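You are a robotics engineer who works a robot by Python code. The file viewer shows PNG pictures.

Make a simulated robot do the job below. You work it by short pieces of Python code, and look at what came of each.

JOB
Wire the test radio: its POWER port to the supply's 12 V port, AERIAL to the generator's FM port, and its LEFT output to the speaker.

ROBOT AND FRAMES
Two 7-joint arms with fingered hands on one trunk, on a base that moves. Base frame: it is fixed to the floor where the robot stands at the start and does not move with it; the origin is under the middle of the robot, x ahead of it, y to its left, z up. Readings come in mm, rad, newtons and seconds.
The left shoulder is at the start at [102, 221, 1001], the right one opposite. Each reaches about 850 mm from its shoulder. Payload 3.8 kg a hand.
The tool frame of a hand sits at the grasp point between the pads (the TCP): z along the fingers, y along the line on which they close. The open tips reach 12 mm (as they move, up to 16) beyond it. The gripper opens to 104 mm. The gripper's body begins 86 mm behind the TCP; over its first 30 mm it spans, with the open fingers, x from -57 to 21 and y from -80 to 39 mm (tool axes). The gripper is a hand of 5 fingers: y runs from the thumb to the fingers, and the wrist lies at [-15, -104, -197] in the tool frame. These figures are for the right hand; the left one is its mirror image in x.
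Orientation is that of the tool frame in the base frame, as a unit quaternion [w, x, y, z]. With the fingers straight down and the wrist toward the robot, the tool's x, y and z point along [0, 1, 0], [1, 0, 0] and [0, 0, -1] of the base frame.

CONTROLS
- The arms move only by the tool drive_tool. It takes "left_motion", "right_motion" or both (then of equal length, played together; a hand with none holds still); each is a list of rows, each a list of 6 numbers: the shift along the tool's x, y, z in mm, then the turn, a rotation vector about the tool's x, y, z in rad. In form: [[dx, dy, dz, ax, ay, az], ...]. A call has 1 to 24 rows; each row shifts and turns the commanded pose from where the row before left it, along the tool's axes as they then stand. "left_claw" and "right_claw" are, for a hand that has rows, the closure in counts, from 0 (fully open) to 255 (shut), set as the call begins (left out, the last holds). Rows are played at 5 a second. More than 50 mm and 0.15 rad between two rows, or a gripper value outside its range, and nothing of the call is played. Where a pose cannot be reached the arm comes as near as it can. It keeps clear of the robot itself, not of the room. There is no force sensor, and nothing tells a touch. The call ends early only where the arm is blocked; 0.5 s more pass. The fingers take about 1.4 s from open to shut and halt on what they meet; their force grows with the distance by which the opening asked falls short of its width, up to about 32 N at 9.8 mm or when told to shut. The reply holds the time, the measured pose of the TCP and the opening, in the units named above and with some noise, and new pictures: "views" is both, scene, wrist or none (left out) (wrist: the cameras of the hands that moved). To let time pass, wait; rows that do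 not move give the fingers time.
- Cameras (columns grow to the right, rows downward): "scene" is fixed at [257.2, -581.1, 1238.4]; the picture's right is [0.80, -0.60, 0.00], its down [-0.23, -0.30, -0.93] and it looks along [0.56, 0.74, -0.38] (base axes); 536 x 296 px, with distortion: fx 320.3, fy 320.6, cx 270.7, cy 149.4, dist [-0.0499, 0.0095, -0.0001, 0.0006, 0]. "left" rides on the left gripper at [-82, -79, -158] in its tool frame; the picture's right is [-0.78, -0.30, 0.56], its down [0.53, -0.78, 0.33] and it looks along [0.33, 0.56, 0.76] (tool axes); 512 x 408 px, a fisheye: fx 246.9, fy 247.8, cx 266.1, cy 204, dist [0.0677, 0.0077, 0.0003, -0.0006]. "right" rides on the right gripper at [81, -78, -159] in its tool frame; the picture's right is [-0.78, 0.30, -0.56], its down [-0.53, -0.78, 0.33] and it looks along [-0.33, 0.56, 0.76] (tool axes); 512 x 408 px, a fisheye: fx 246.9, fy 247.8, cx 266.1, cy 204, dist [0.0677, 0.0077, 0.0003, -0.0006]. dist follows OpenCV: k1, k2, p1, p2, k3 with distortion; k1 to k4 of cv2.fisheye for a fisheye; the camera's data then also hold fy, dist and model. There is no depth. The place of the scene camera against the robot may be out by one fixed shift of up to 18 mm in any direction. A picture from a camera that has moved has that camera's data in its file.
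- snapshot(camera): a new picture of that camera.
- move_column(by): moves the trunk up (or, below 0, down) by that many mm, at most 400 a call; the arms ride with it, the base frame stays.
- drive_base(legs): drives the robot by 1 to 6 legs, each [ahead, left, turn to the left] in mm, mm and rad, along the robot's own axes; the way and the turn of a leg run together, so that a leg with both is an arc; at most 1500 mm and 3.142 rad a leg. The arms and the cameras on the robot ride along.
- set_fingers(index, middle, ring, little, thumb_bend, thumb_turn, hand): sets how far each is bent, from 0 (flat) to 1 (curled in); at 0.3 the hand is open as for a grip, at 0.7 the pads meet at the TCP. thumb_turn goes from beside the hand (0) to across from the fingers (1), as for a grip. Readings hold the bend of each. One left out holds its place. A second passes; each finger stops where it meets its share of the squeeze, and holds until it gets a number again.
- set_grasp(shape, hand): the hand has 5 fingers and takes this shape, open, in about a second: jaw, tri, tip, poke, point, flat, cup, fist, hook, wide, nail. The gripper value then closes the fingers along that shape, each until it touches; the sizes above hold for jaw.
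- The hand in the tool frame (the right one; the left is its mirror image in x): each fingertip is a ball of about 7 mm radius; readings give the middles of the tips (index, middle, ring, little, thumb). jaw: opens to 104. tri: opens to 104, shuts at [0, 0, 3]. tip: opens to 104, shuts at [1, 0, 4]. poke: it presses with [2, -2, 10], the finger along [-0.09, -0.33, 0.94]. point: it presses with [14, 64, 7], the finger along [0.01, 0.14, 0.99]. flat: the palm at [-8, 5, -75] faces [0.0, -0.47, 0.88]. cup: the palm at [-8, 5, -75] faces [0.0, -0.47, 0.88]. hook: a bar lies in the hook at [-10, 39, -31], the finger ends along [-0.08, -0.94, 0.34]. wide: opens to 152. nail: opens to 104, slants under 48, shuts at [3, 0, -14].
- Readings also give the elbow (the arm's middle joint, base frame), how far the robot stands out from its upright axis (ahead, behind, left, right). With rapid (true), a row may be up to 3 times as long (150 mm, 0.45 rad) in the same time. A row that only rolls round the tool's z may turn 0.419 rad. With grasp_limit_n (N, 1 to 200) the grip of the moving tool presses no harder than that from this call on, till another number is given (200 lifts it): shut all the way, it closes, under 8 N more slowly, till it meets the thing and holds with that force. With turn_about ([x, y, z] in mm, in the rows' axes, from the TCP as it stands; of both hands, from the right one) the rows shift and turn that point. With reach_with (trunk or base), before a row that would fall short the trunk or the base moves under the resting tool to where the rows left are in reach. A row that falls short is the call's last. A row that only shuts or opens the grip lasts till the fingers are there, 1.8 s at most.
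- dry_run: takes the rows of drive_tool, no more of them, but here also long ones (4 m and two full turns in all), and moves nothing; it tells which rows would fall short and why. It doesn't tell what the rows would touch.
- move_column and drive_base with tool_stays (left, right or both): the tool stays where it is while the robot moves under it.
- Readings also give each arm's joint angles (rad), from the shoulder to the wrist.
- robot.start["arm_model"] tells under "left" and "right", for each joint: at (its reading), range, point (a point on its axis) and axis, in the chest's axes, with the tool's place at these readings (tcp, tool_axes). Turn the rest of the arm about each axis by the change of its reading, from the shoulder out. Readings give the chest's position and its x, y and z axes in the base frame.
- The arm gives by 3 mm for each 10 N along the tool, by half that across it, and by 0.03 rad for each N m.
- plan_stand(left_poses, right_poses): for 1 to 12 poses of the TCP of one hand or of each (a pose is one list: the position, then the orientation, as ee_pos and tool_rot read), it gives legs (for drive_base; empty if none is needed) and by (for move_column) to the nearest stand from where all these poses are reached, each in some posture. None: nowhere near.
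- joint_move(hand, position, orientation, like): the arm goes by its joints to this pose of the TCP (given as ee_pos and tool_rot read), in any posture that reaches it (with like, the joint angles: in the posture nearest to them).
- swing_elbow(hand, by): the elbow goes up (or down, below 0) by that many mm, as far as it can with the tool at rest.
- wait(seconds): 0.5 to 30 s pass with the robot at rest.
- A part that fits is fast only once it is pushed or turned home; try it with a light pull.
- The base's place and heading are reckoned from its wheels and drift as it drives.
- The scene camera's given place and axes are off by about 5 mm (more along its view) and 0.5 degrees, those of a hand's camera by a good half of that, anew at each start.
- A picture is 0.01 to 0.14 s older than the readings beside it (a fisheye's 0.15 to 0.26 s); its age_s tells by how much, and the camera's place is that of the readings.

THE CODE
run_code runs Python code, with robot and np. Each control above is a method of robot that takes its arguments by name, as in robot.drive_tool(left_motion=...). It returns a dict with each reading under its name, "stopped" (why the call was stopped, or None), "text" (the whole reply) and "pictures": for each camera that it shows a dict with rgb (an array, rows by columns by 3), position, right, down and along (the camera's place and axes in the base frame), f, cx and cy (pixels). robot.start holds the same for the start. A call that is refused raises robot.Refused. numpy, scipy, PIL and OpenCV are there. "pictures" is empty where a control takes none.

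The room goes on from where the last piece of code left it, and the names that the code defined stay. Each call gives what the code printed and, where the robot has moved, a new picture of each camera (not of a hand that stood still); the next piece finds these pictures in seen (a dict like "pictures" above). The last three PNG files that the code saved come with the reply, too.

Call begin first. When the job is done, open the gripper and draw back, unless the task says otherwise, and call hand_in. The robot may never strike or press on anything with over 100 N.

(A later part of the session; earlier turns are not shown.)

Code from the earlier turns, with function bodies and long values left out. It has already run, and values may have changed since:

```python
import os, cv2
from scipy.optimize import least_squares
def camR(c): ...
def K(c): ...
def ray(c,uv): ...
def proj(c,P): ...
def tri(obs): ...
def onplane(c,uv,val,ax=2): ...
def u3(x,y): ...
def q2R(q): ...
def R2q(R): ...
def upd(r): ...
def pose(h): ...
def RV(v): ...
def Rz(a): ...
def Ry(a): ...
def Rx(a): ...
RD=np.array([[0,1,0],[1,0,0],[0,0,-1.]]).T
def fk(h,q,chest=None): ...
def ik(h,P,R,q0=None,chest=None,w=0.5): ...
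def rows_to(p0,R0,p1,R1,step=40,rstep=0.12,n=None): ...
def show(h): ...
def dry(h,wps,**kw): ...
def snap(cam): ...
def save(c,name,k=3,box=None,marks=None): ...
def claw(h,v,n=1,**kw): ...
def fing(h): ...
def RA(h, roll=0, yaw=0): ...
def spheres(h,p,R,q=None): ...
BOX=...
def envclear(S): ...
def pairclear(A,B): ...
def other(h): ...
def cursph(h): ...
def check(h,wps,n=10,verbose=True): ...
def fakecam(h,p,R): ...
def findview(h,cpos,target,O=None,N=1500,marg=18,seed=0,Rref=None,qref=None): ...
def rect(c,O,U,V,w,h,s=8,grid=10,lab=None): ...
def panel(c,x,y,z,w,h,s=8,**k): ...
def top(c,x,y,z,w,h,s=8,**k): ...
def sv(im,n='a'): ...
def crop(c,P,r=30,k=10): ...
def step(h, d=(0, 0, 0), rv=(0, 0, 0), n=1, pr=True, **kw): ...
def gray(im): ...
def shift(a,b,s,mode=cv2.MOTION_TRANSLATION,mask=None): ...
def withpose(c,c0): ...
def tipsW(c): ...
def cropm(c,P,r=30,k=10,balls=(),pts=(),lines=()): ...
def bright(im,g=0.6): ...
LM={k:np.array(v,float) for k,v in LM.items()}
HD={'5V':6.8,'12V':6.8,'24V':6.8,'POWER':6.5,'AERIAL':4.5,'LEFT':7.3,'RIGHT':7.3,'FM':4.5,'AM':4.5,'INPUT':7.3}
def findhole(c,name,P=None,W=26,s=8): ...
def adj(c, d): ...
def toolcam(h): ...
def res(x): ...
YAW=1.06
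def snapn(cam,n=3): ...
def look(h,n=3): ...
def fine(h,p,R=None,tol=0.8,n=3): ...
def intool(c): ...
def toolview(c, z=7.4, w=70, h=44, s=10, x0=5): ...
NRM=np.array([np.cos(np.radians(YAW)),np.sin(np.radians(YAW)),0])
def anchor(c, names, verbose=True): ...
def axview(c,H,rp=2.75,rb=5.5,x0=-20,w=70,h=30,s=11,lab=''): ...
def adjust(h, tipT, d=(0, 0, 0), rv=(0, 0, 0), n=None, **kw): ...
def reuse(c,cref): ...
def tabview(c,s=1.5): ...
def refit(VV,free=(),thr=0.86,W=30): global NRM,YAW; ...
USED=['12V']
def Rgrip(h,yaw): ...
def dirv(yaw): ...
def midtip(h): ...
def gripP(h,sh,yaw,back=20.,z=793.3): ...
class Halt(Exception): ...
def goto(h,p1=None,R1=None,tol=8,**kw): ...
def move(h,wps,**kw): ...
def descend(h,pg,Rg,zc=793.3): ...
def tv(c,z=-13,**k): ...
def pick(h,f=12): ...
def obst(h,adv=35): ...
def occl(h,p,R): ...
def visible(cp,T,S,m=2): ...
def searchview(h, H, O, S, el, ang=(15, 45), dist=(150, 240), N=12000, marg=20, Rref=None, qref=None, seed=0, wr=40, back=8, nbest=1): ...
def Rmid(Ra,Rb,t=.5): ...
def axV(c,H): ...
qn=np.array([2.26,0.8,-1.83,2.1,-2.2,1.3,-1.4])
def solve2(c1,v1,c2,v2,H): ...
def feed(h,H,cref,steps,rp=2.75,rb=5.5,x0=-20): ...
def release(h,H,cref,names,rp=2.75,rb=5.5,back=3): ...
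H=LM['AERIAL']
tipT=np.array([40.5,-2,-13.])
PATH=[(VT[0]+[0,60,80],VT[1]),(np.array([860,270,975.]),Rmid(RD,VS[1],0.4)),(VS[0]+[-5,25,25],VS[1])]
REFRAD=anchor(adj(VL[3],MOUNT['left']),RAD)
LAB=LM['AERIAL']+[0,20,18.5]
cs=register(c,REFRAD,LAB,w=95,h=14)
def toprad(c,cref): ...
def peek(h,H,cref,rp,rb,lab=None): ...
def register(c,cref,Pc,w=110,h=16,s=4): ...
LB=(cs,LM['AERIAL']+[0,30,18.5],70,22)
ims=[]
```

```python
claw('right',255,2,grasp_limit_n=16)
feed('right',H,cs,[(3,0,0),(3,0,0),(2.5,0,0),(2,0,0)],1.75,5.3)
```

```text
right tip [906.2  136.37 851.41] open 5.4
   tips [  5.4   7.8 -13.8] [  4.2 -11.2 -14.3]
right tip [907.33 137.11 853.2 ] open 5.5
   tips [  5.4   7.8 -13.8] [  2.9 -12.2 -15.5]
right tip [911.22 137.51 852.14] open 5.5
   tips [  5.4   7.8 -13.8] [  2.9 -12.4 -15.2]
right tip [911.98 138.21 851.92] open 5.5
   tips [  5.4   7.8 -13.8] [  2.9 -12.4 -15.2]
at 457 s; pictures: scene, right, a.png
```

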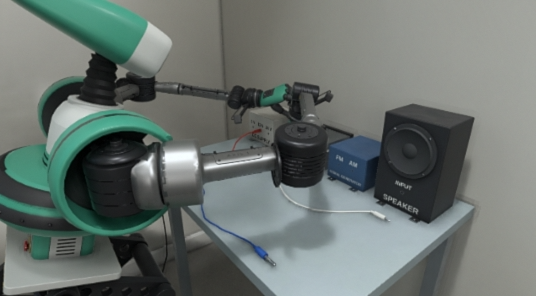

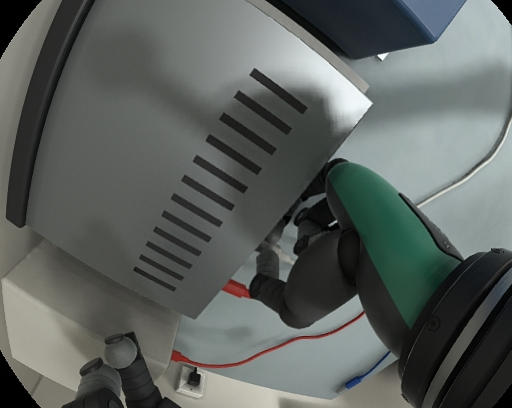

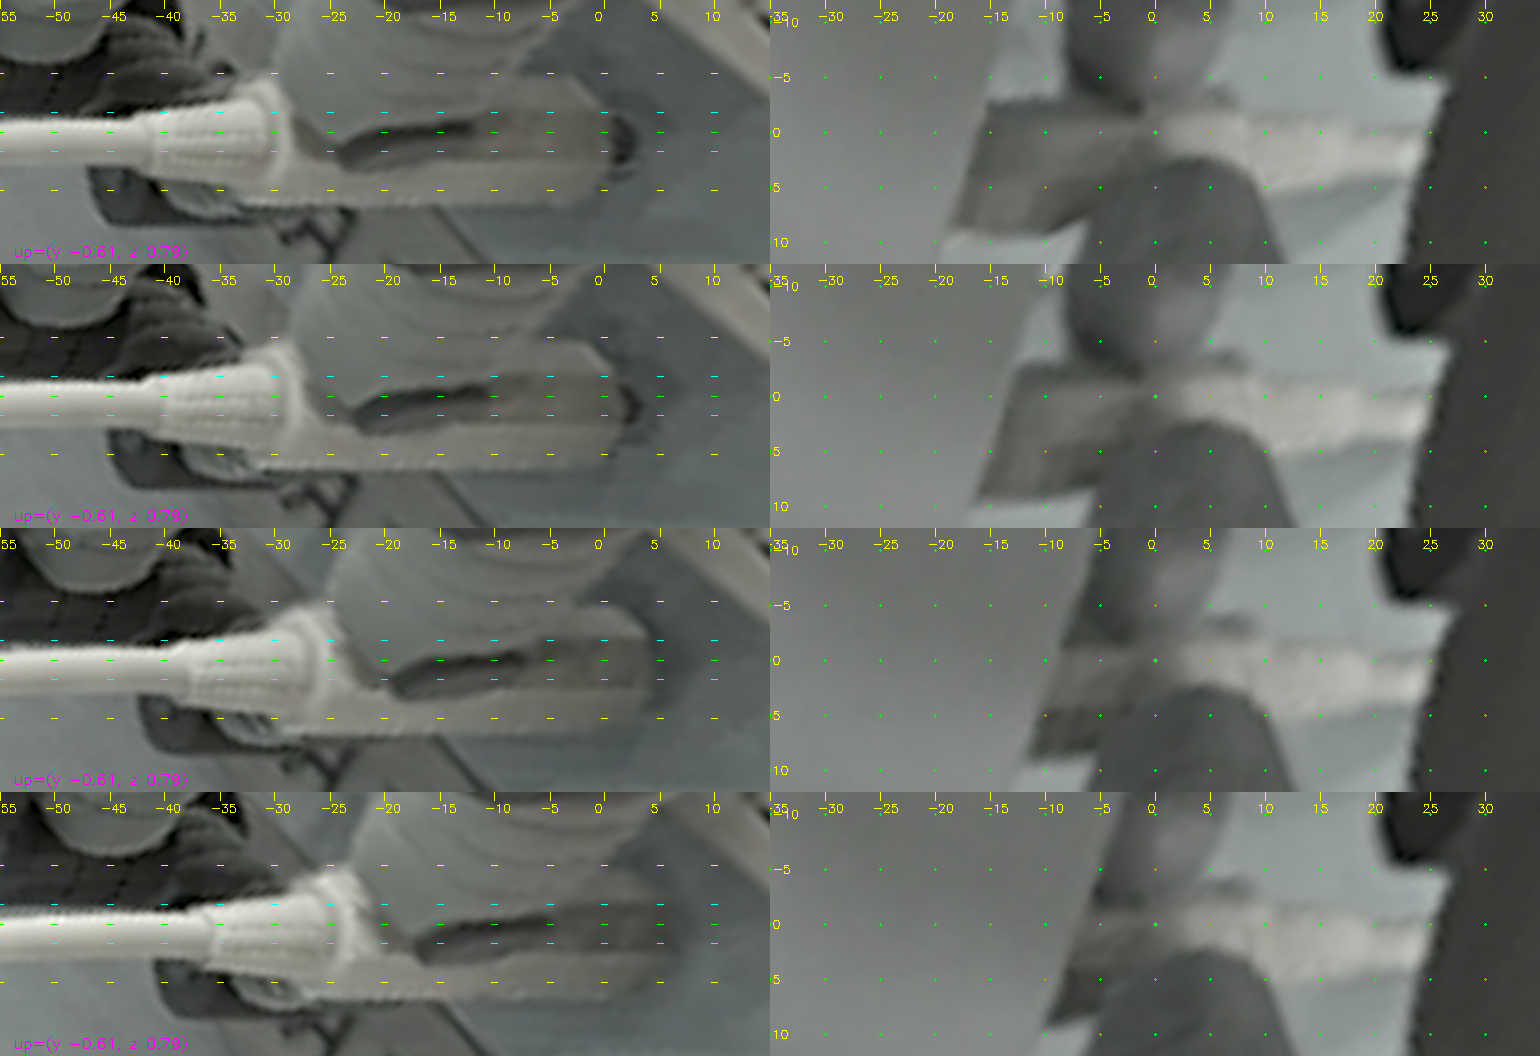

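```python
feed('right',H,cs,[(2,0,0),(1.5,0,0)],1.75,5.3)
```

```text
right tip [912.38 138.31 851.92] open 5.5
   tips [  5.4   7.8 -13.8] [  2.9 -12.4 -15.2]
right tip [914.74 137.3  851.36] open 5.3
   tips [  5.4   7.8 -13.8] [  2.9 -12.4 -15.2]
at 459 s; pictures: scene, a.png
```

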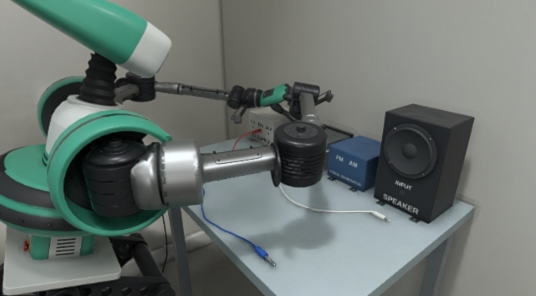

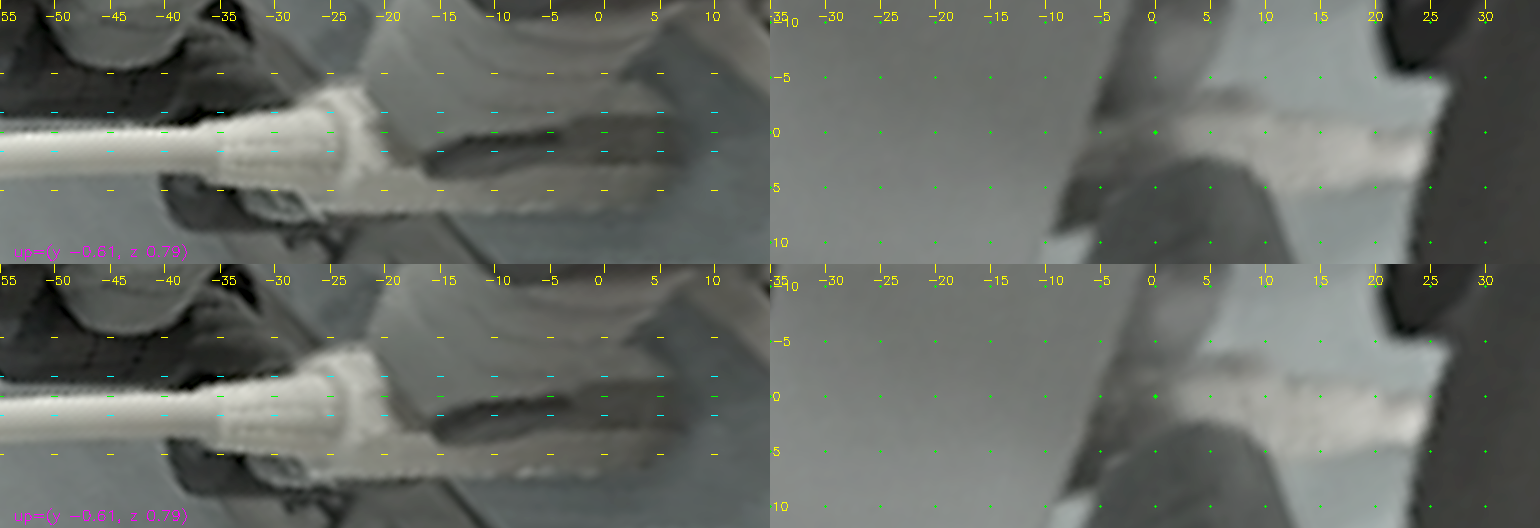

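```python
USED.append('AERIAL')
c=release('right',H,cs,['LEFT','RIGHT'],1.75,5.3,back=4)
```

```text
right tip [914.65 137.25 851.38] open 5.3
right tip [911.69 136.01 850.88] open 6.0
nail open 23.7 bend [0.71, 0.93, 0.95, 0.96, 0.5, 1.0] tips [[3.0, 18.9, -13.1], [-7.8, -3.3, -47.7], [-25.0, -7.1, -56.3], [-35.6, -7.7, -62.0], [2.4, -19.8, -15.9]]
anchor ['LEFT', 'RIGHT'] [-0.56 -1.39  0.86  0.1   0.05  0.06] res 0.07375349672287257
at 466 s; pictures: scene, right, a.png
```

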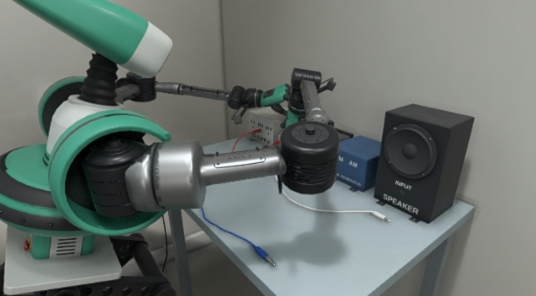

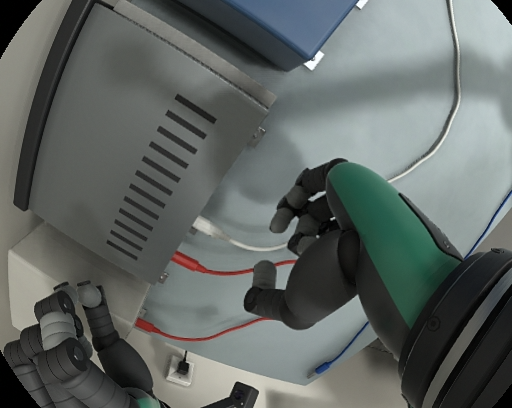

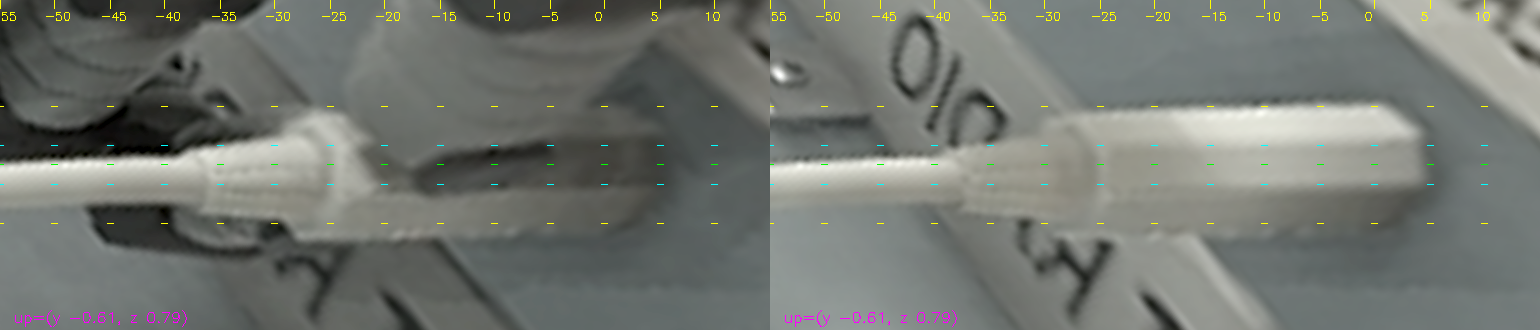

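```python
move('left',PATH[::-1][:2]+[([770,340,950],RD)])
move('right',[([790,60,940],RA('right',40,YAW)),([740,0,930],RD)])
r=upd(robot.drive_base(legs=[[0,-245,0]])); print(r['robot x, y, heading'],r['stands out'])
V4=[look('left'),look('right')]
move('right',[([780,-330,870],Ry(-22)@RD)]); V4.append(look('right'))
move('left',[([780,60,890],Ry(-15)@RD)]); V4.append(look('left'))
move('left',[([790,-50,870],Ry(-15)@RD)]); V4.append(look('left'))
show('left');show('right')
sv(top(V4[-1],740,-120,803,450,340,2.2,grid=50))
```

```text
left to [947.41 191.44 969.12] env 30 other 80 ikerr 0.0 q [ 2.18  0.91 -1.91  1.7   0.98  0.19  0.23]
left to [860. 270. 975.] env 45 other 102 ikerr 0.0 q [ 2.16  1.1  -1.51  2.08  1.09 -0.95  0.73]
left to [770. 340. 950.] env 61 other 142 ikerr 0.0 q [ 2.27  1.19 -1.5   2.15  1.38 -1.48  0.98]
right to [790.  60. 940.] env 35 other 187 ikerr 0.0 q [ 2.12  0.63 -1.4   1.63 -1.34  1.81 -0.54]
right to [740.   0. 930.] env 92 other 125 ikerr 0.0 q [ 2.19  0.97 -1.44  2.24 -1.83  1.56 -1.89]
[244.1, -113.0, -0.013] [584.0, 362.0, 550.0, 507.0]
right to [ 780. -330.  870.] env 50 other 147 ikerr 0.0 q [ 1.98  1.38 -1.59  2.45 -2.48  1.15 -1.87]
left to [780.  60. 890.] env 70 other 188 ikerr 0.0 q [ 2.01  1.21 -1.48  2.39  0.88 -1.34  1.26]
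left to [790. -50. 870.] env 50 other 79 ikerr 0.0 q [ 1.97  0.78 -1.52  2.25  0.76 -1.53  1.48]
left pos [792.  -50.4 872.2] x [-0.  1.  0.] y [ 0.97 -0.    0.26] z [ 0.26  0.   -0.97] open 25.1 
   q [1.962, 0.775, -1.527, 2.238, 0.754, -1.527, 1.482] elbow [577.3, 288.1, 1019.2] t 482.3
right pos [ 779.1 -330.8  870.2] x [-0.  1.  0.] y [0.93 0.   0.37] z [ 0.37  0.   -0.93] open 23.8 
   q [1.944, 1.379, -1.569, 2.452, -2.487, 1.15, -1.873] elbow [422.9, -614.1, 1007.4] t 482.3
at 482 s; pictures: scene, right, left, a.png
```

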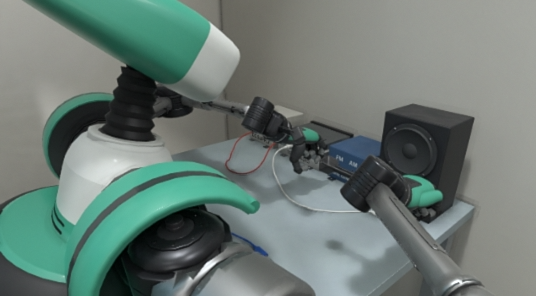

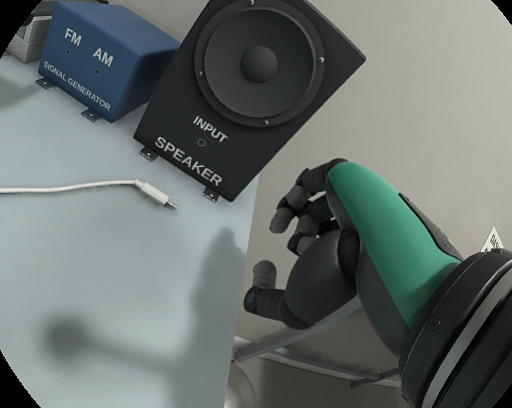

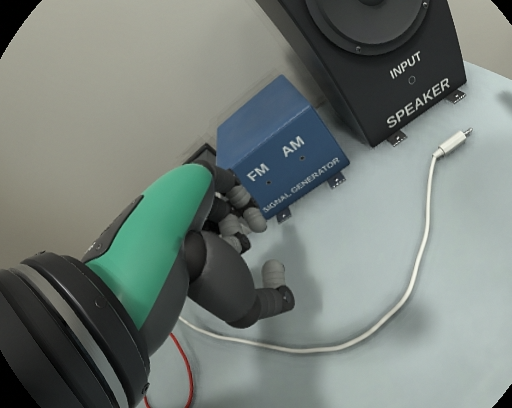

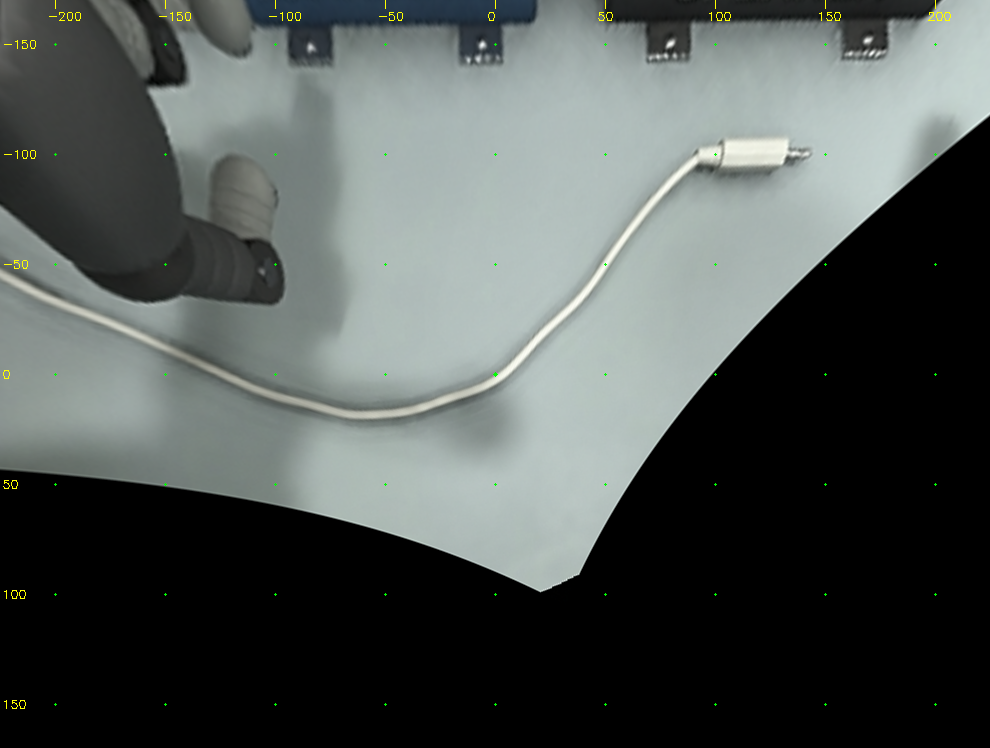

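```python
def findhole(c,name,P=None,W=26,s=8):
    P=LM[name] if P is None else np.array(P,float)
    u,v=proj(c,P)
    if not(8<u<c['rgb'].shape[1]-8 and 8<v<c['rgb'].shape[0]-8): return None
    im=panel(c,*P,W,W,s,grid=0); g=(im[...,0] if name in('FM','AM') else cv2.cvtColor(im,cv2.COLOR_RGB2GRAY)).astype(np.float32)
    r=HD[name]/2*s; n=int(r*(2.0 if name in('FM','AM','INPUT') else 1.7)); yy,xx=np.mgrid[-n:n+1,-n:n+1]; rr=np.hypot(xx,yy)
    sg=lambda r0,w=0.35: 1/(1+np.exp(-(rr-r0*s)/(w*s)))
    if name in('FM','AM'): T=sg(2.0)-0.55*sg(3.3)
    elif name=='INPUT': T=sg(3.5)-0.9*sg(4.8)
    else: T=sg(HD[name]/2)
    m=cv2.matchTemplate(g,T.astype(np.float32),cv2.TM_CCOEFF_NORMED); j,i=np.unravel_index(m.argmax(),m.shape); sc=m[j,i]
    if not(0<i<m.shape[1]-1 and 0<j<m.shape[0]-1): return None
    di=0.5*(m[j,i-1]-m[j,i+1])/(m[j,i-1]-2*sc+m[j,i+1]); dj=0.5*(m[j-1,i]-m[j+1,i])/(m[j-1,i]-2*sc+m[j+1,i])
    a=(i+di+n+.5)/s-W/2; b=(j+dj+n+.5)/s-W/2
    Q=P+np.array([0,-a,-b]); return proj(c,Q),Q,float(sc)
for c in V4: print([(n,np.round(f[1][1:]-LM[n][1:],1).tolist(),round(f[2],2)) for n in ('LEFT','RIGHT','FM','AM','INPUT') for f in [findhole(c,n)] if f])
refit(V4,free=['FM','AM','INPUT'],thr=0.8,W=26)
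move('right',[([760,-520,900],Ry(-15)@RD)])
pg,Rg=gripP('left',(839.5,-252.5),-89)
move('left',[([815,-200,860],Rg),(pg+[0,0,45],Rg)],me=5); goto('left',pg+[0,0,14],Rg,step=10)
c=look('left'); p=pose('left')[0]; print(p); show('left')
sv(tv(c,z=p[2]-805,x0=8))
```

```text
[('LEFT', [-0.6, 0.5], 0.95), ('RIGHT', [-0.7, 0.5], 0.96), ('FM', [-1.5, 3.0], 0.84), ('AM', [-1.1, 2.4], 0.64), ('INPUT', [-3.9, 0.5], 0.68)]
[('LEFT', [-2.1, 1.2], 0.97), ('RIGHT', [-1.6, 1.1], 0.98), ('FM', [-3.6, 3.2], 0.92), ('AM', [-3.3, 3.0], 0.87), ('INPUT', [-3.6, 1.1], 0.82)]
[('RIGHT', [-0.7, 0.9], 0.29), ('FM', [-6.5, 2.0], 0.93), ('AM', [-5.5, 1.8], 0.93), ('INPUT', [-4.8, 0.5], 0.88)]
[('LEFT', [-1.8, 1.7], 0.46), ('RIGHT', [-1.3, 1.9], 0.97), ('FM', [-2.0, 3.3], 0.91), ('AM', [-1.3, 3.0], 0.91), ('INPUT', [-2.1, 1.4], 0.84)]
[('RIGHT', [-5.8, 3.3], 0.45), ('FM', [-3.4, 1.9], 0.9), ('AM', [-2.9, 1.6], 0.91), ('INPUT', [-4.0, 0.5], 0.86)]
[(0, 'LEFT'), (0, 'RIGHT'), (0, 'FM'), (1, 'LEFT'), (1, 'RIGHT'), (1, 'FM'), (1, 'AM'), (1, 'INPUT'), (2, 'FM'), (2, 'AM'), (2, 'INPUT'), (3, 'RIGHT'), (3, 'FM'), (3, 'AM'), (3, 'INPUT'), (4, 'FM'), (4, 'AM'), (4, 'INPUT')]
shift [ 1.26 -1.02 -0.01 -0.2 ] res 0.1184309197311677
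0.6644779265788163 {'5V': array([894.56, 362.79, 850.22]), '12V': array([895.07, 315.74, 850.14]), '24V': array([895.53, 268.72, 850.11]), 'POWER': array([896.46, 186.18, 849.97]), 'AERIAL': array([897.09, 139.15, 849.83]), 'LEFT': array([897.63,  92.15, 849.73]), 'RIGHT': array([898.25,  45.12, 849.6 ]), 'FM': array([899.13, -50.99, 849.69]), 'AM': array([899.69, -98.  , 849.7 ]), 'INPUT': array([ 901.37, -244.16,  849.64])}
right to [ 760. -520.  900.] env 53 other 97 ikerr 0.0 q [ 2.02  1.81 -1.48  2.19 -1.85  0.92 -2.67]
left to [ 815. -200.  860.] env 33 other 140 ikerr 0.0 q [ 1.98  0.2  -1.48  1.63  1.01 -1.59  1.43]
left to [ 839.6  -229.79  838.3 ] env 9 other 134 ikerr 0.0 q [ 1.95  0.09 -1.51  1.45  0.97 -1.52  1.39]
left err [-1.6  -1.01  1.2 ] rot [-0.33  0.16  0.3 ]
[ 838.2 -230.9  808.3]
left pos [ 838.2 -230.9  808.3] x [-0.02  1.   -0.01] y [ 1.    0.02 -0.  ] z [-0.   -0.01 -1.  ] open 25.1 
   q [1.899, 0.093, -1.559, 1.457, 0.934, -1.473, 1.431] elbow [641.1, 101.8, 1000.0] t 487.9
at 488 s; pictures: scene, right, left, a.png
```

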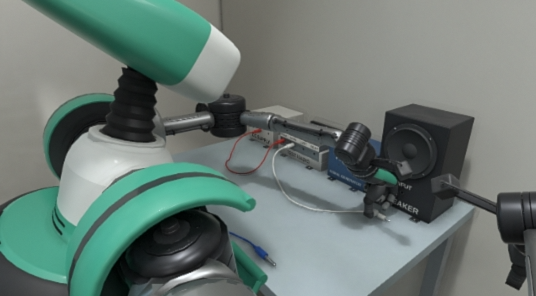

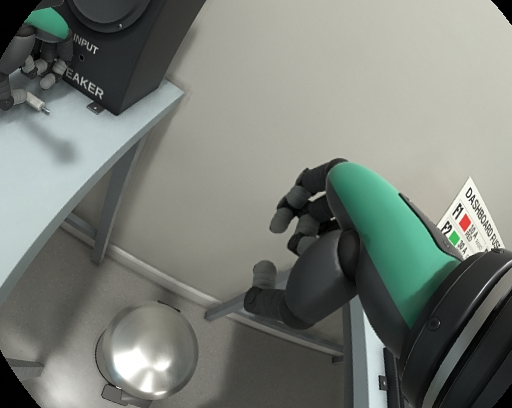

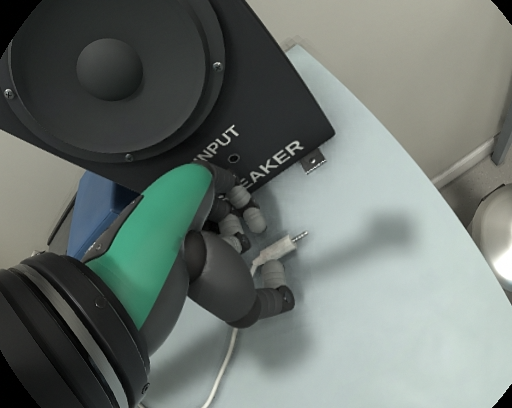

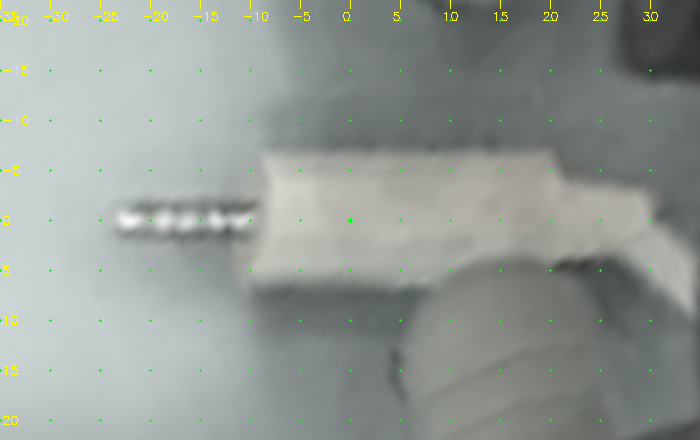

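```python
cr=seen['right']; print([onplane(cr,uv,z) for uv in [(345,300),(348,400),(365,330)] for z in (800,)])
p,R=pose('left'); pg=p+R@np.array([4.2,0.5,0]); pg[2]=793.3
descend('left',pg,Rg); c1=look('left'); fing('left'); print(pose('left')[0])
sv(tv(c1,z=-12,x0=8))
```

```text
[array([ 841.59, -755.71,  800.  ]), array([ 683.69, -758.8 ,  800.  ]), array([ 803.15, -810.76,  800.  ])]
left fine err [-0.   -1.31 -1.5 ]
[(np.float64(795.4), np.float64(796.4)), (np.float64(793.9), np.float64(794.2)), (np.float64(792.5), np.float64(793.5)), (np.float64(791.1), np.float64(793.2))]
nail open 24.9 bend [0.71, 0.93, 0.95, 0.96, 0.5, 1.0] tips [[-2.7, 19.1, -13.7], [8.4, -4.0, -46.7], [25.1, -7.1, -55.4], [34.9, -7.9, -61.9], [-3.2, -20.0, -14.6]]
[ 839.8 -227.2  793.4]
at 492 s; pictures: scene, left, a.png
```

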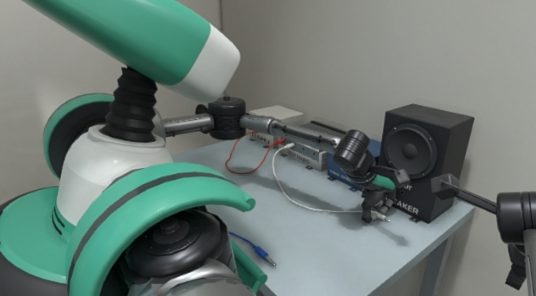

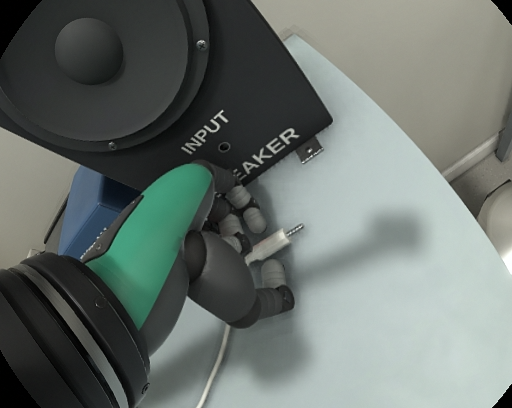

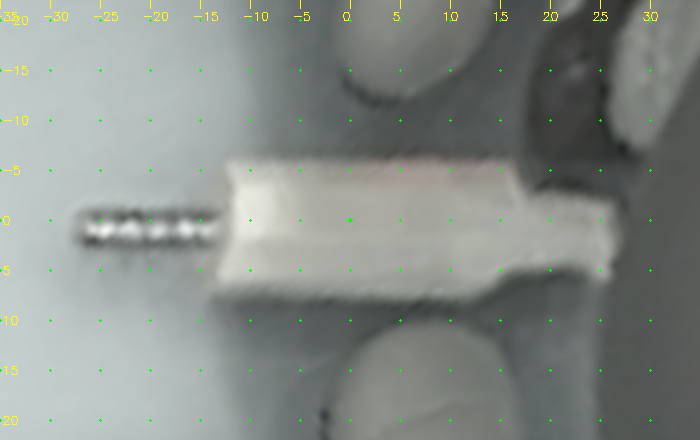

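```python
BOX.append(([0,-2000,0],[1080,-745,950]))
ca,cb=pick('left',f=10)
H=LM['FM']; tipT=np.array([-36,-3,-13.]); RI=RA('left',50,YAW)
step('left',(-15,0,40),n=5,pr=False)
p=H-25*NRM-RI@tipT
move('left',[([785,-170,860],Rz(25)@Ry(-5)@RD),([790,-80,860],RI),(p,RI)],step=20,rstep=0.08,me=3)
c=look('left'); fing('left'); show('left'); sv(np.hstack([tv(cb,x0=10),tv(c,x0=10)]))
O=obst('left',40); p,R=pose('left'); S=occl('left',p+22*NRM,R)
LS=searchview('right',H,O,S,(8,42),ang=(25,65),dist=(170,290),qref=qn,Rref=Ry(-20)@RD,wr=100,N=25000,nbest=5,marg=18)
LT=searchview('right',H,O,S,(70,110),ang=(18,35),qref=qn,back=2,nbest=3)
```

```text
nail open 8.8 bend [0.75, 0.95, 0.97, 0.98, 0.5, 1.0] tips [[-4.0, 9.6, -14.8], [8.4, -3.7, -50.4], [25.3, -6.5, -57.8], [35.8, -8.0, -64.0], [-2.5, -13.0, -16.2]]
nail open 5.4 bend [0.75, 1.0, 1.0, 1.0, 0.5, 1.0] tips [[-4.3, 8.8, -12.4], [7.2, -3.9, -59.0], [25.4, -4.0, -65.1], [36.9, -5.4, -69.3], [-2.3, -11.9, -15.1]]
left to [ 785. -170.  860.] env 25 other 126 ikerr 0.0 q [ 1.99  0.16 -1.52  1.72  0.97 -1.9   1.87]
left to [790. -80. 860.] env 32 other 166 ikerr 0.0 q [ 1.6   0.61 -1.01  1.76  1.5  -1.79  2.66]
left to [838.22 -59.73 839.04] env 11 other 381 ikerr 0.0 q [ 1.6   0.59 -1.03  1.57  1.45 -1.75  2.5 ]
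nail open 5.4 bend [0.75, 1.0, 1.0, 1.0, 0.5, 1.0] tips [[-4.7, 8.5, -14.3], [7.2, -3.9, -59.0], [25.2, -4.3, -65.6], [36.8, -4.7, -70.6], [-3.4, -12.3, -15.3]]
left pos [838.3 -60.5 837.1] x [-1.   -0.01  0.01] y [-0.01  0.64 -0.77] z [ 0.   -0.77 -0.64] open 5.4 
   q [1.813, 0.656, -1.33, 1.56, 1.642, -1.578, 2.501] elbow [601.6, 257.9, 985.0] t 504.9
view 208 cam [ 727.89 -185.66  880.22] el,ang [12.96 51.77] D 220 tcp [867.49 -71.7  954.05] z [ 0.65  0.74 -0.2 ] rot 92 q [ 1.38  0.72 -1.16  1.73 -2.76 -0.38 -2.82]
view 262 cam [ 843.68  -91.11 1014.85] el,ang [76.56 18.22] D 179 tcp [ 814.93 -176.53  842.21] z [-0.19  0.16 -0.97] rot 44 q [ 2.17  0.45 -1.73  1.64 -1.7   1.65 -1.26]
view 262 cam [ 842.77  -82.87 1011.67] el,ang [79.09 18.98] D 174 tcp [ 776.93 -168.38  849.56] z [-0.38  0.16 -0.91] rot 51 q [ 2.17  0.4  -1.69  1.58 -1.52  1.78 -1.29]
view 262 cam [ 843.09  -73.59 1020.56] el,ang [82.68 18.1 ] D 181 tcp [ 792.68 -177.85  863.99] z [-0.35  0.05 -0.94] rot 45 q [ 2.2   0.37 -1.7   1.54 -1.58  1.81 -1.4 ]
at 505 s; pictures: scene, left, a.png
```

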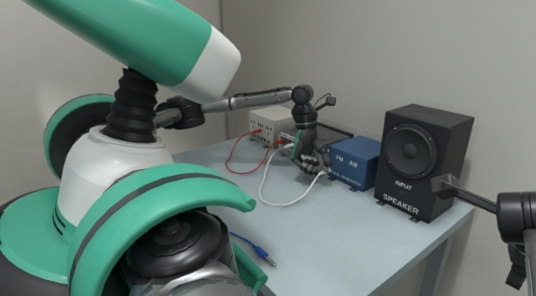

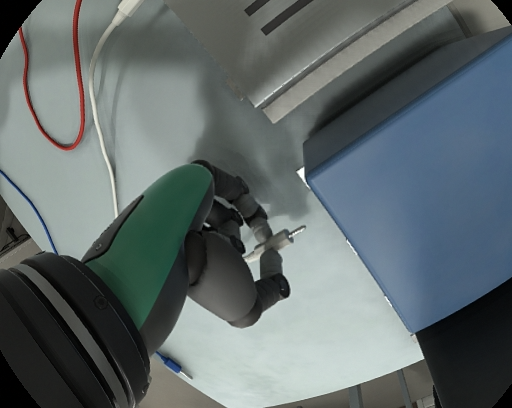

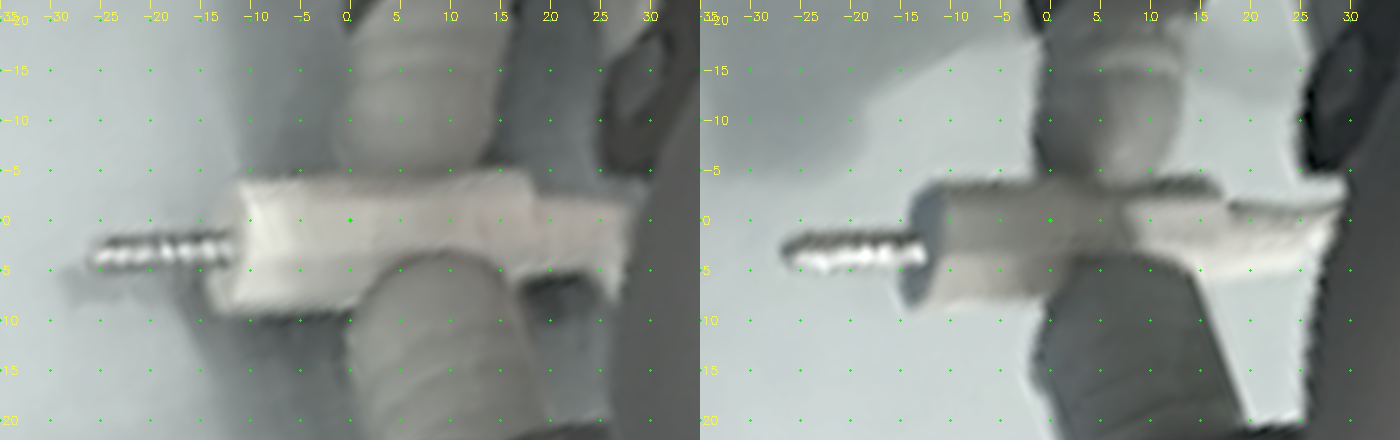

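```python
LS=searchview('right',H,O,S,(10,45),ang=(35,68),dist=(220,310),qref=qn,Rref=Ry(-35)@RD,wr=150,N=30000,nbest=6,marg=18,back=3)
```

```text
view 985 cam [ 678.52 -217.09  931.55] el,ang [26.59 50.59] D 288 tcp [ 844.57 -262.63  840.55] z [ 0.48  0.01 -0.88] rot 22 q [ 2.23  1.1  -2.03  2.23 -2.71  0.81 -1.87]
view 985 cam [ 685.81 -240.66  949.17] el,ang [27.99 45.47] D 302 tcp [ 849.5  -282.33  852.25] z [ 0.47  0.08 -0.88] rot 18 q [ 2.23  1.18 -1.99  2.22 -2.67  0.74 -1.87]
view 985 cam [ 694.61 -249.38  967.89] el,ang [31.09 42.1 ] D 308 tcp [ 847.09 -280.95  850.94] z [ 0.41  0.23 -0.88] rot 18 q [ 2.18  1.22 -1.95  2.21 -2.6   0.7  -1.73]
at 505 s; pictures: none, as the robot has not moved
```

```python
VS=LS[0]; VT=LT[0]; GEN=['FM','AM']
def anchor(c,names,verbose=True,thr=0.82):
    ob=[]
    for n in names:
        f=findhole(c,n,W=20)
        if f and f[2]>thr: ob.append((n,f[0]))
    if not ob: print('no anchor'); return c
    def r(d): 
        cc=adj(c,d); return np.r_[np.concatenate([(proj(cc,LM[n])-uv)/0.1 for n,uv in ob]),d/[1.2,1.2,1.2,.15,.15,.15]]
    s=least_squares(r,np.zeros(6))
    if verbose: print('anchor',[n for n,_ in ob],s.x,'res %.2f'%(np.abs(s.fun[:2*len(ob)]).max()*.1))
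    return adj(c,s.x)
PATH=[(np.array([805,-240,865.]),Rmid(VT[1],VS[1]))]
move('right',[([790,-330,880],Ry(-20)@RD),VS])
cs=anchor(look('right',6),GEN)
move('right',PATH+[VT])
ct=anchor(look('right',4),GEN); co=snapn('left',2)
sv(np.vstack([np.hstack([axview(cs,H,1.75,5.3,x0=-25),axview(ct,H,1.75,5.3,x0=-25)]),np.hstack([tv(co,x0=10,h=20,s=11)]*2)]))
```

```text
right to [ 790. -330.  880.] env 60 other 235 ikerr 0.0 q [ 1.98  1.34 -1.54  2.4  -2.39  1.18 -1.92]
right to [ 844.57 -262.63  840.55] env 20 other 157 ikerr 0.0 q [ 1.87  1.14 -1.64  2.23 -2.69  0.88 -2.05]
anchor ['FM', 'AM'] [-0.47 -1.04 -0.01  0.04 -0.01  0.01] res 0.03
right to [ 805. -240.  865.] env 21 other 116 ikerr 0.0 q [ 1.98  0.85 -1.5   2.14 -2.24  1.55 -1.68]
right to [ 814.93 -176.53  842.21] env 22 other 38 ikerr 0.0 q [ 1.93  0.45 -1.44  1.64 -1.92  1.84 -1.31]
no anchor
at 512 s; pictures: scene, right, a.png
```

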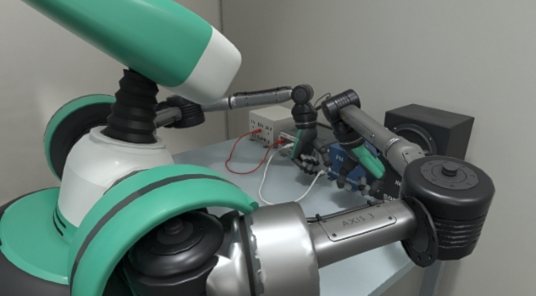

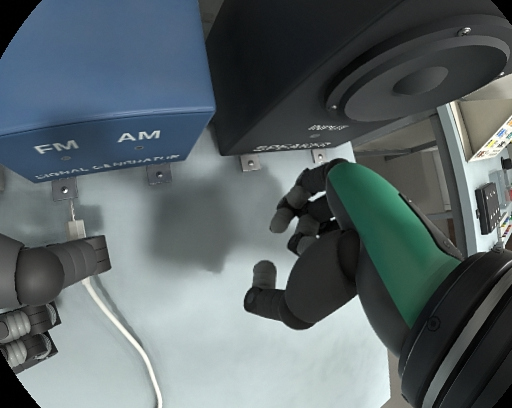

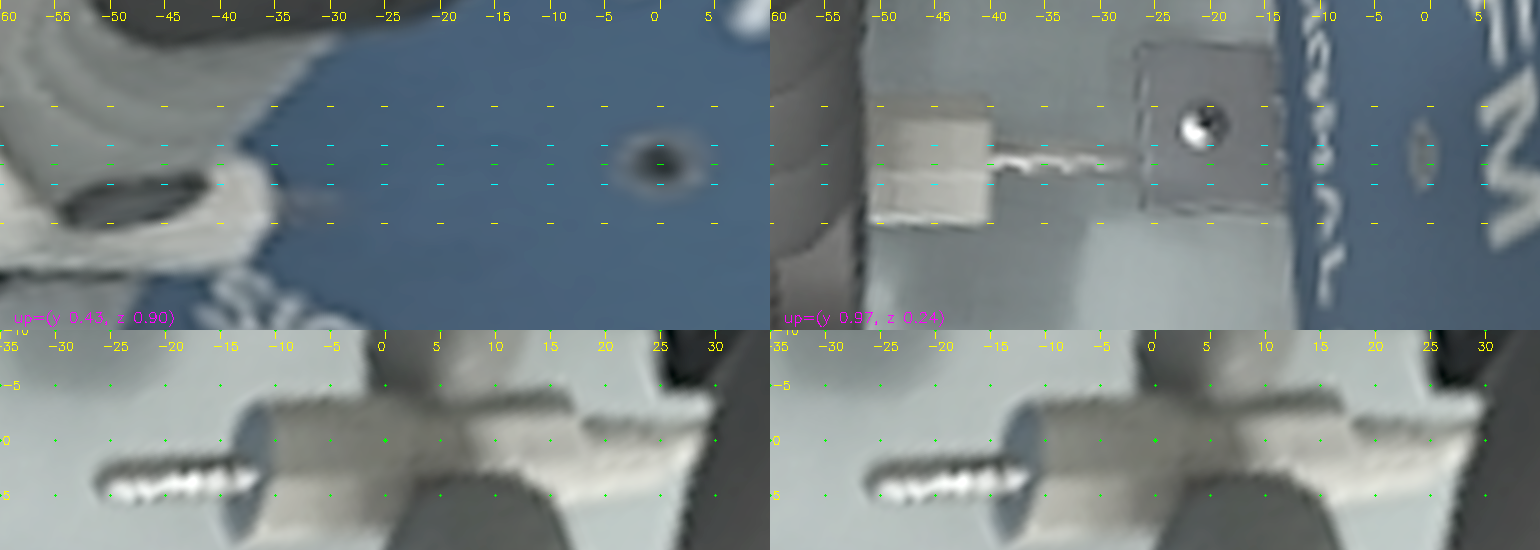

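```python
def manual(c,H,a,b):
    # the hole is seen at (a along the axis, b up) in the axis view: shift the camera so that it falls on H
    c=dict(c); c['position']=c['position']-(a*NRM+b*axV(c,H)); return c
ct=manual(ct,H,-0.7,0.9)
adjust('left',tipT,(22.5,-0.9,4.3))
LBT=(ct,LM['FM']+[0,-47,20],50,26)
ct2=register(look('right',4),*LBT); co=snapn('left',2)
move('right',PATH+[VS])
cs=anchor(look('right',6),['AM']); co2=snapn('left',2)
sv(np.vstack([np.hstack([axview(cs,H,1.75,5.3),axview(ct2,H,1.75,5.3)]),np.hstack([tv(x,x0=10,h=20,s=11) for x in (co2,co)])]))
```

```text
left tip [896.01 -51.84 855.29] open 5.8
reg [ 0.   -0.03  0.02] 0.998
right to [ 805. -240.  865.] env 23 other 37 ikerr 0.0 q [ 2.06  0.86 -1.58  2.15 -2.2   1.51 -1.66]
right to [ 844.57 -262.63  840.55] env 20 other 134 ikerr 0.0 q [ 1.95  1.14 -1.72  2.23 -2.69  0.86 -2.02]
anchor ['AM'] [-0.1  -0.97 -0.55  0.08 -0.02  0.02] res 0.01
at 518 s; pictures: scene, right, left, a.png
```

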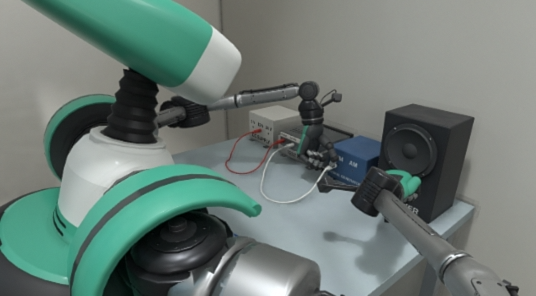

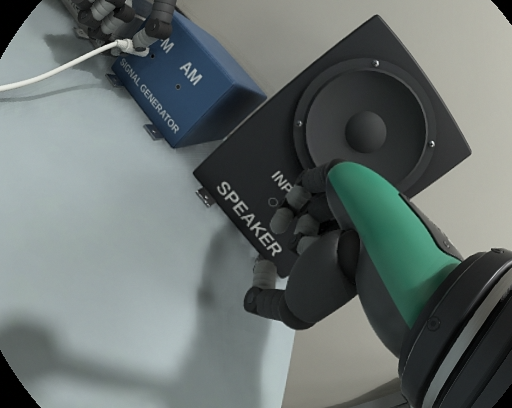

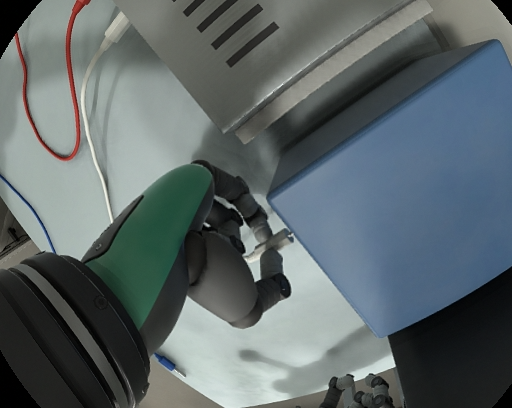

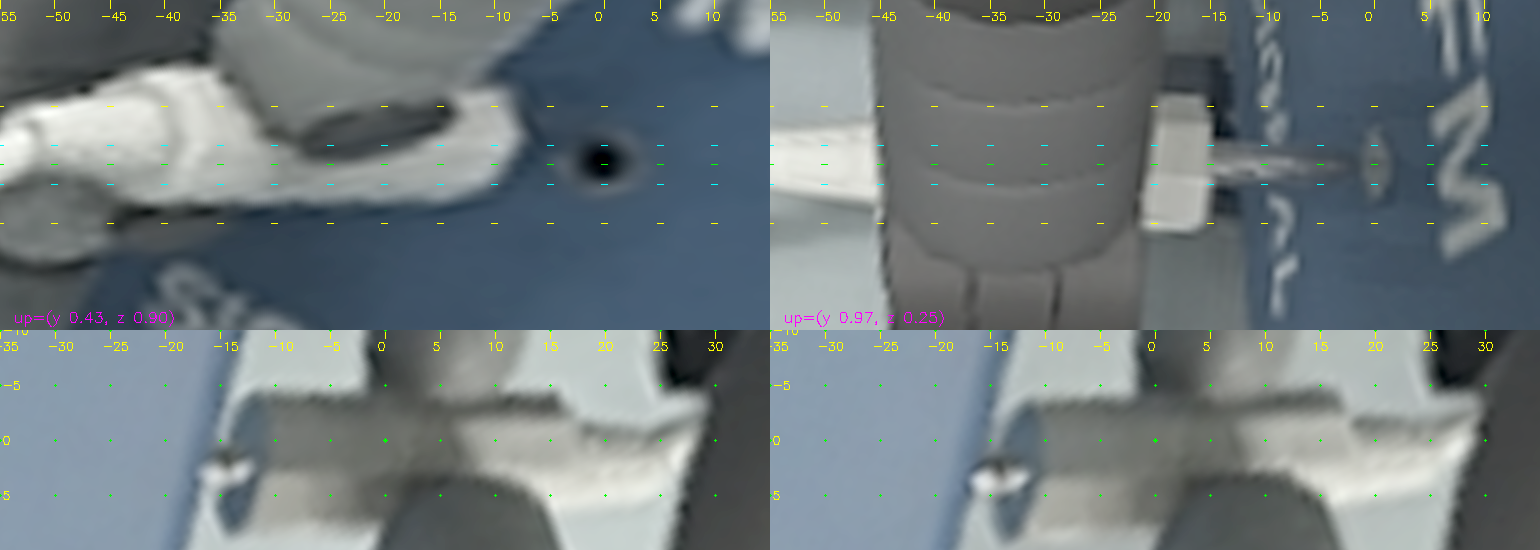

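```python
LBS=(cs,LM['FM']+[0,-47,5],50,60)
ims=[]
for d in [(0,0,-1.8)]:
    adjust('left',tipT,d); ims.append(peek('left',H,cs,1.75,5.3,LBS))
sv(np.vstack(ims))
```

```text
left tip [896.31 -52.34 852.59] open 5.8
reg [0.   0.14 0.15] 0.999
at 519 s; pictures: scene, a.png
```

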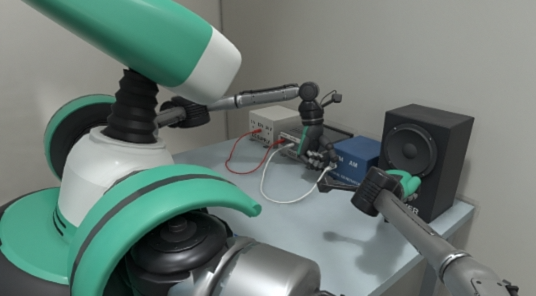

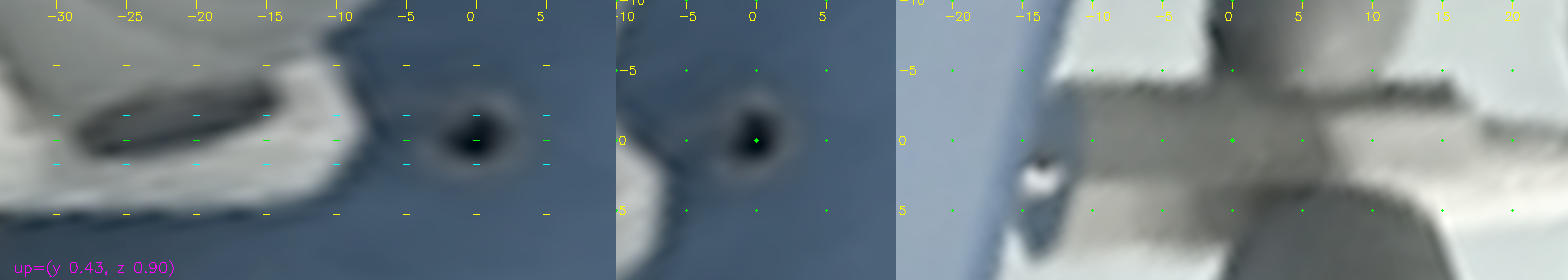

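```python
adjust('left',tipT,(0,0,-0.6)); im=peek('left',H,cs,1.75,5.3,LBS)
move('right',PATH+[VT])
c=look('right',4); c0_=dict(c); 
def register2(c,cref,Pc,w,h,s=4):
    a=panel(cref,*Pc,w,h,s,grid=0); p0=c['position'].copy()
    for it in range(3):
        b=panel(c,*Pc,w,h,s,grid=0); sh=shift(a,b,s)
        if np.isnan(sh).any(): print('reg failed'); return c
        c=dict(c); c['position']=c['position']+np.array([0,sh[0],sh[1]])
    print('reg2',c['position']-p0); return c
ct3=register2(c,ct,*LBT[1:]); co=snapn('left',2)
im2=np.hstack([axview(ct3,H,1.75,5.3,x0=-12,w=44,h=20,s=14),cv2.resize(bright(panel(ct3,*H,20,20,14,grid=5),.7),(280,280)),tv(co,x0=10,w=48,h=20,s=14)])
sv(np.vstack([im,im2]))
```

```text
left tip [896.61 -52.24 852.19] open 5.8
reg [0.   0.09 0.14] 0.999
right to [ 805. -240.  865.] env 22 other 128 ikerr 0.0 q [ 2.04  0.86 -1.56  2.15 -2.21  1.52 -1.66]
right to [ 814.93 -176.53  842.21] env 22 other 34 ikerr 0.0 q [ 1.98  0.46 -1.49  1.65 -1.87  1.81 -1.3 ]
reg2 [ 0.   -0.92 -4.07]
at 524 s; pictures: scene, right, a.png
```

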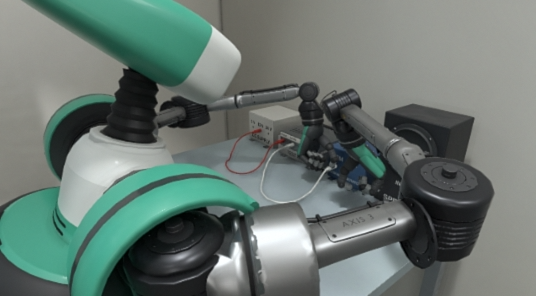

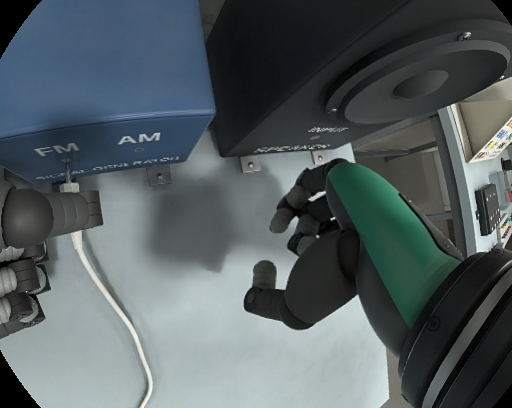

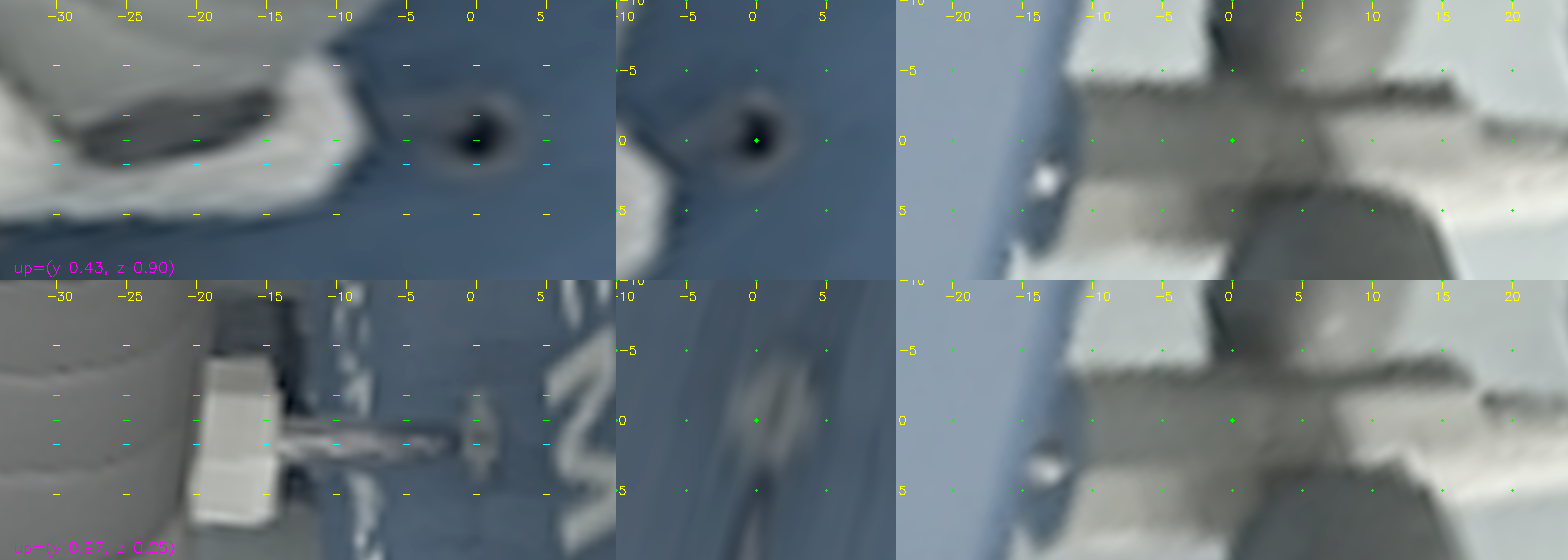

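```python
ct3=manual(ct3,H,0.2,-1.0)
feed('left',H,ct3,[(0.3,0.6,-0.8),(1.7,0,0),(2,0,0)],1.75,5.3)
```

```text
left tip [897.01 -51.54 850.09] open 5.9
   tips [ -4.9   8.  -13.6] [ -2.8 -12.8 -14.5]
left tip [898.41 -51.84 849.69] open 5.9
   tips [ -4.9   8.  -13.6] [ -4.3 -12.7 -14.1]
left tip [900.11 -51.54 848.59] open 5.9
   tips [ -4.9   8.  -13.6] [ -4.3 -12.7 -14.1]
at 527 s; pictures: scene, left, a.png
```

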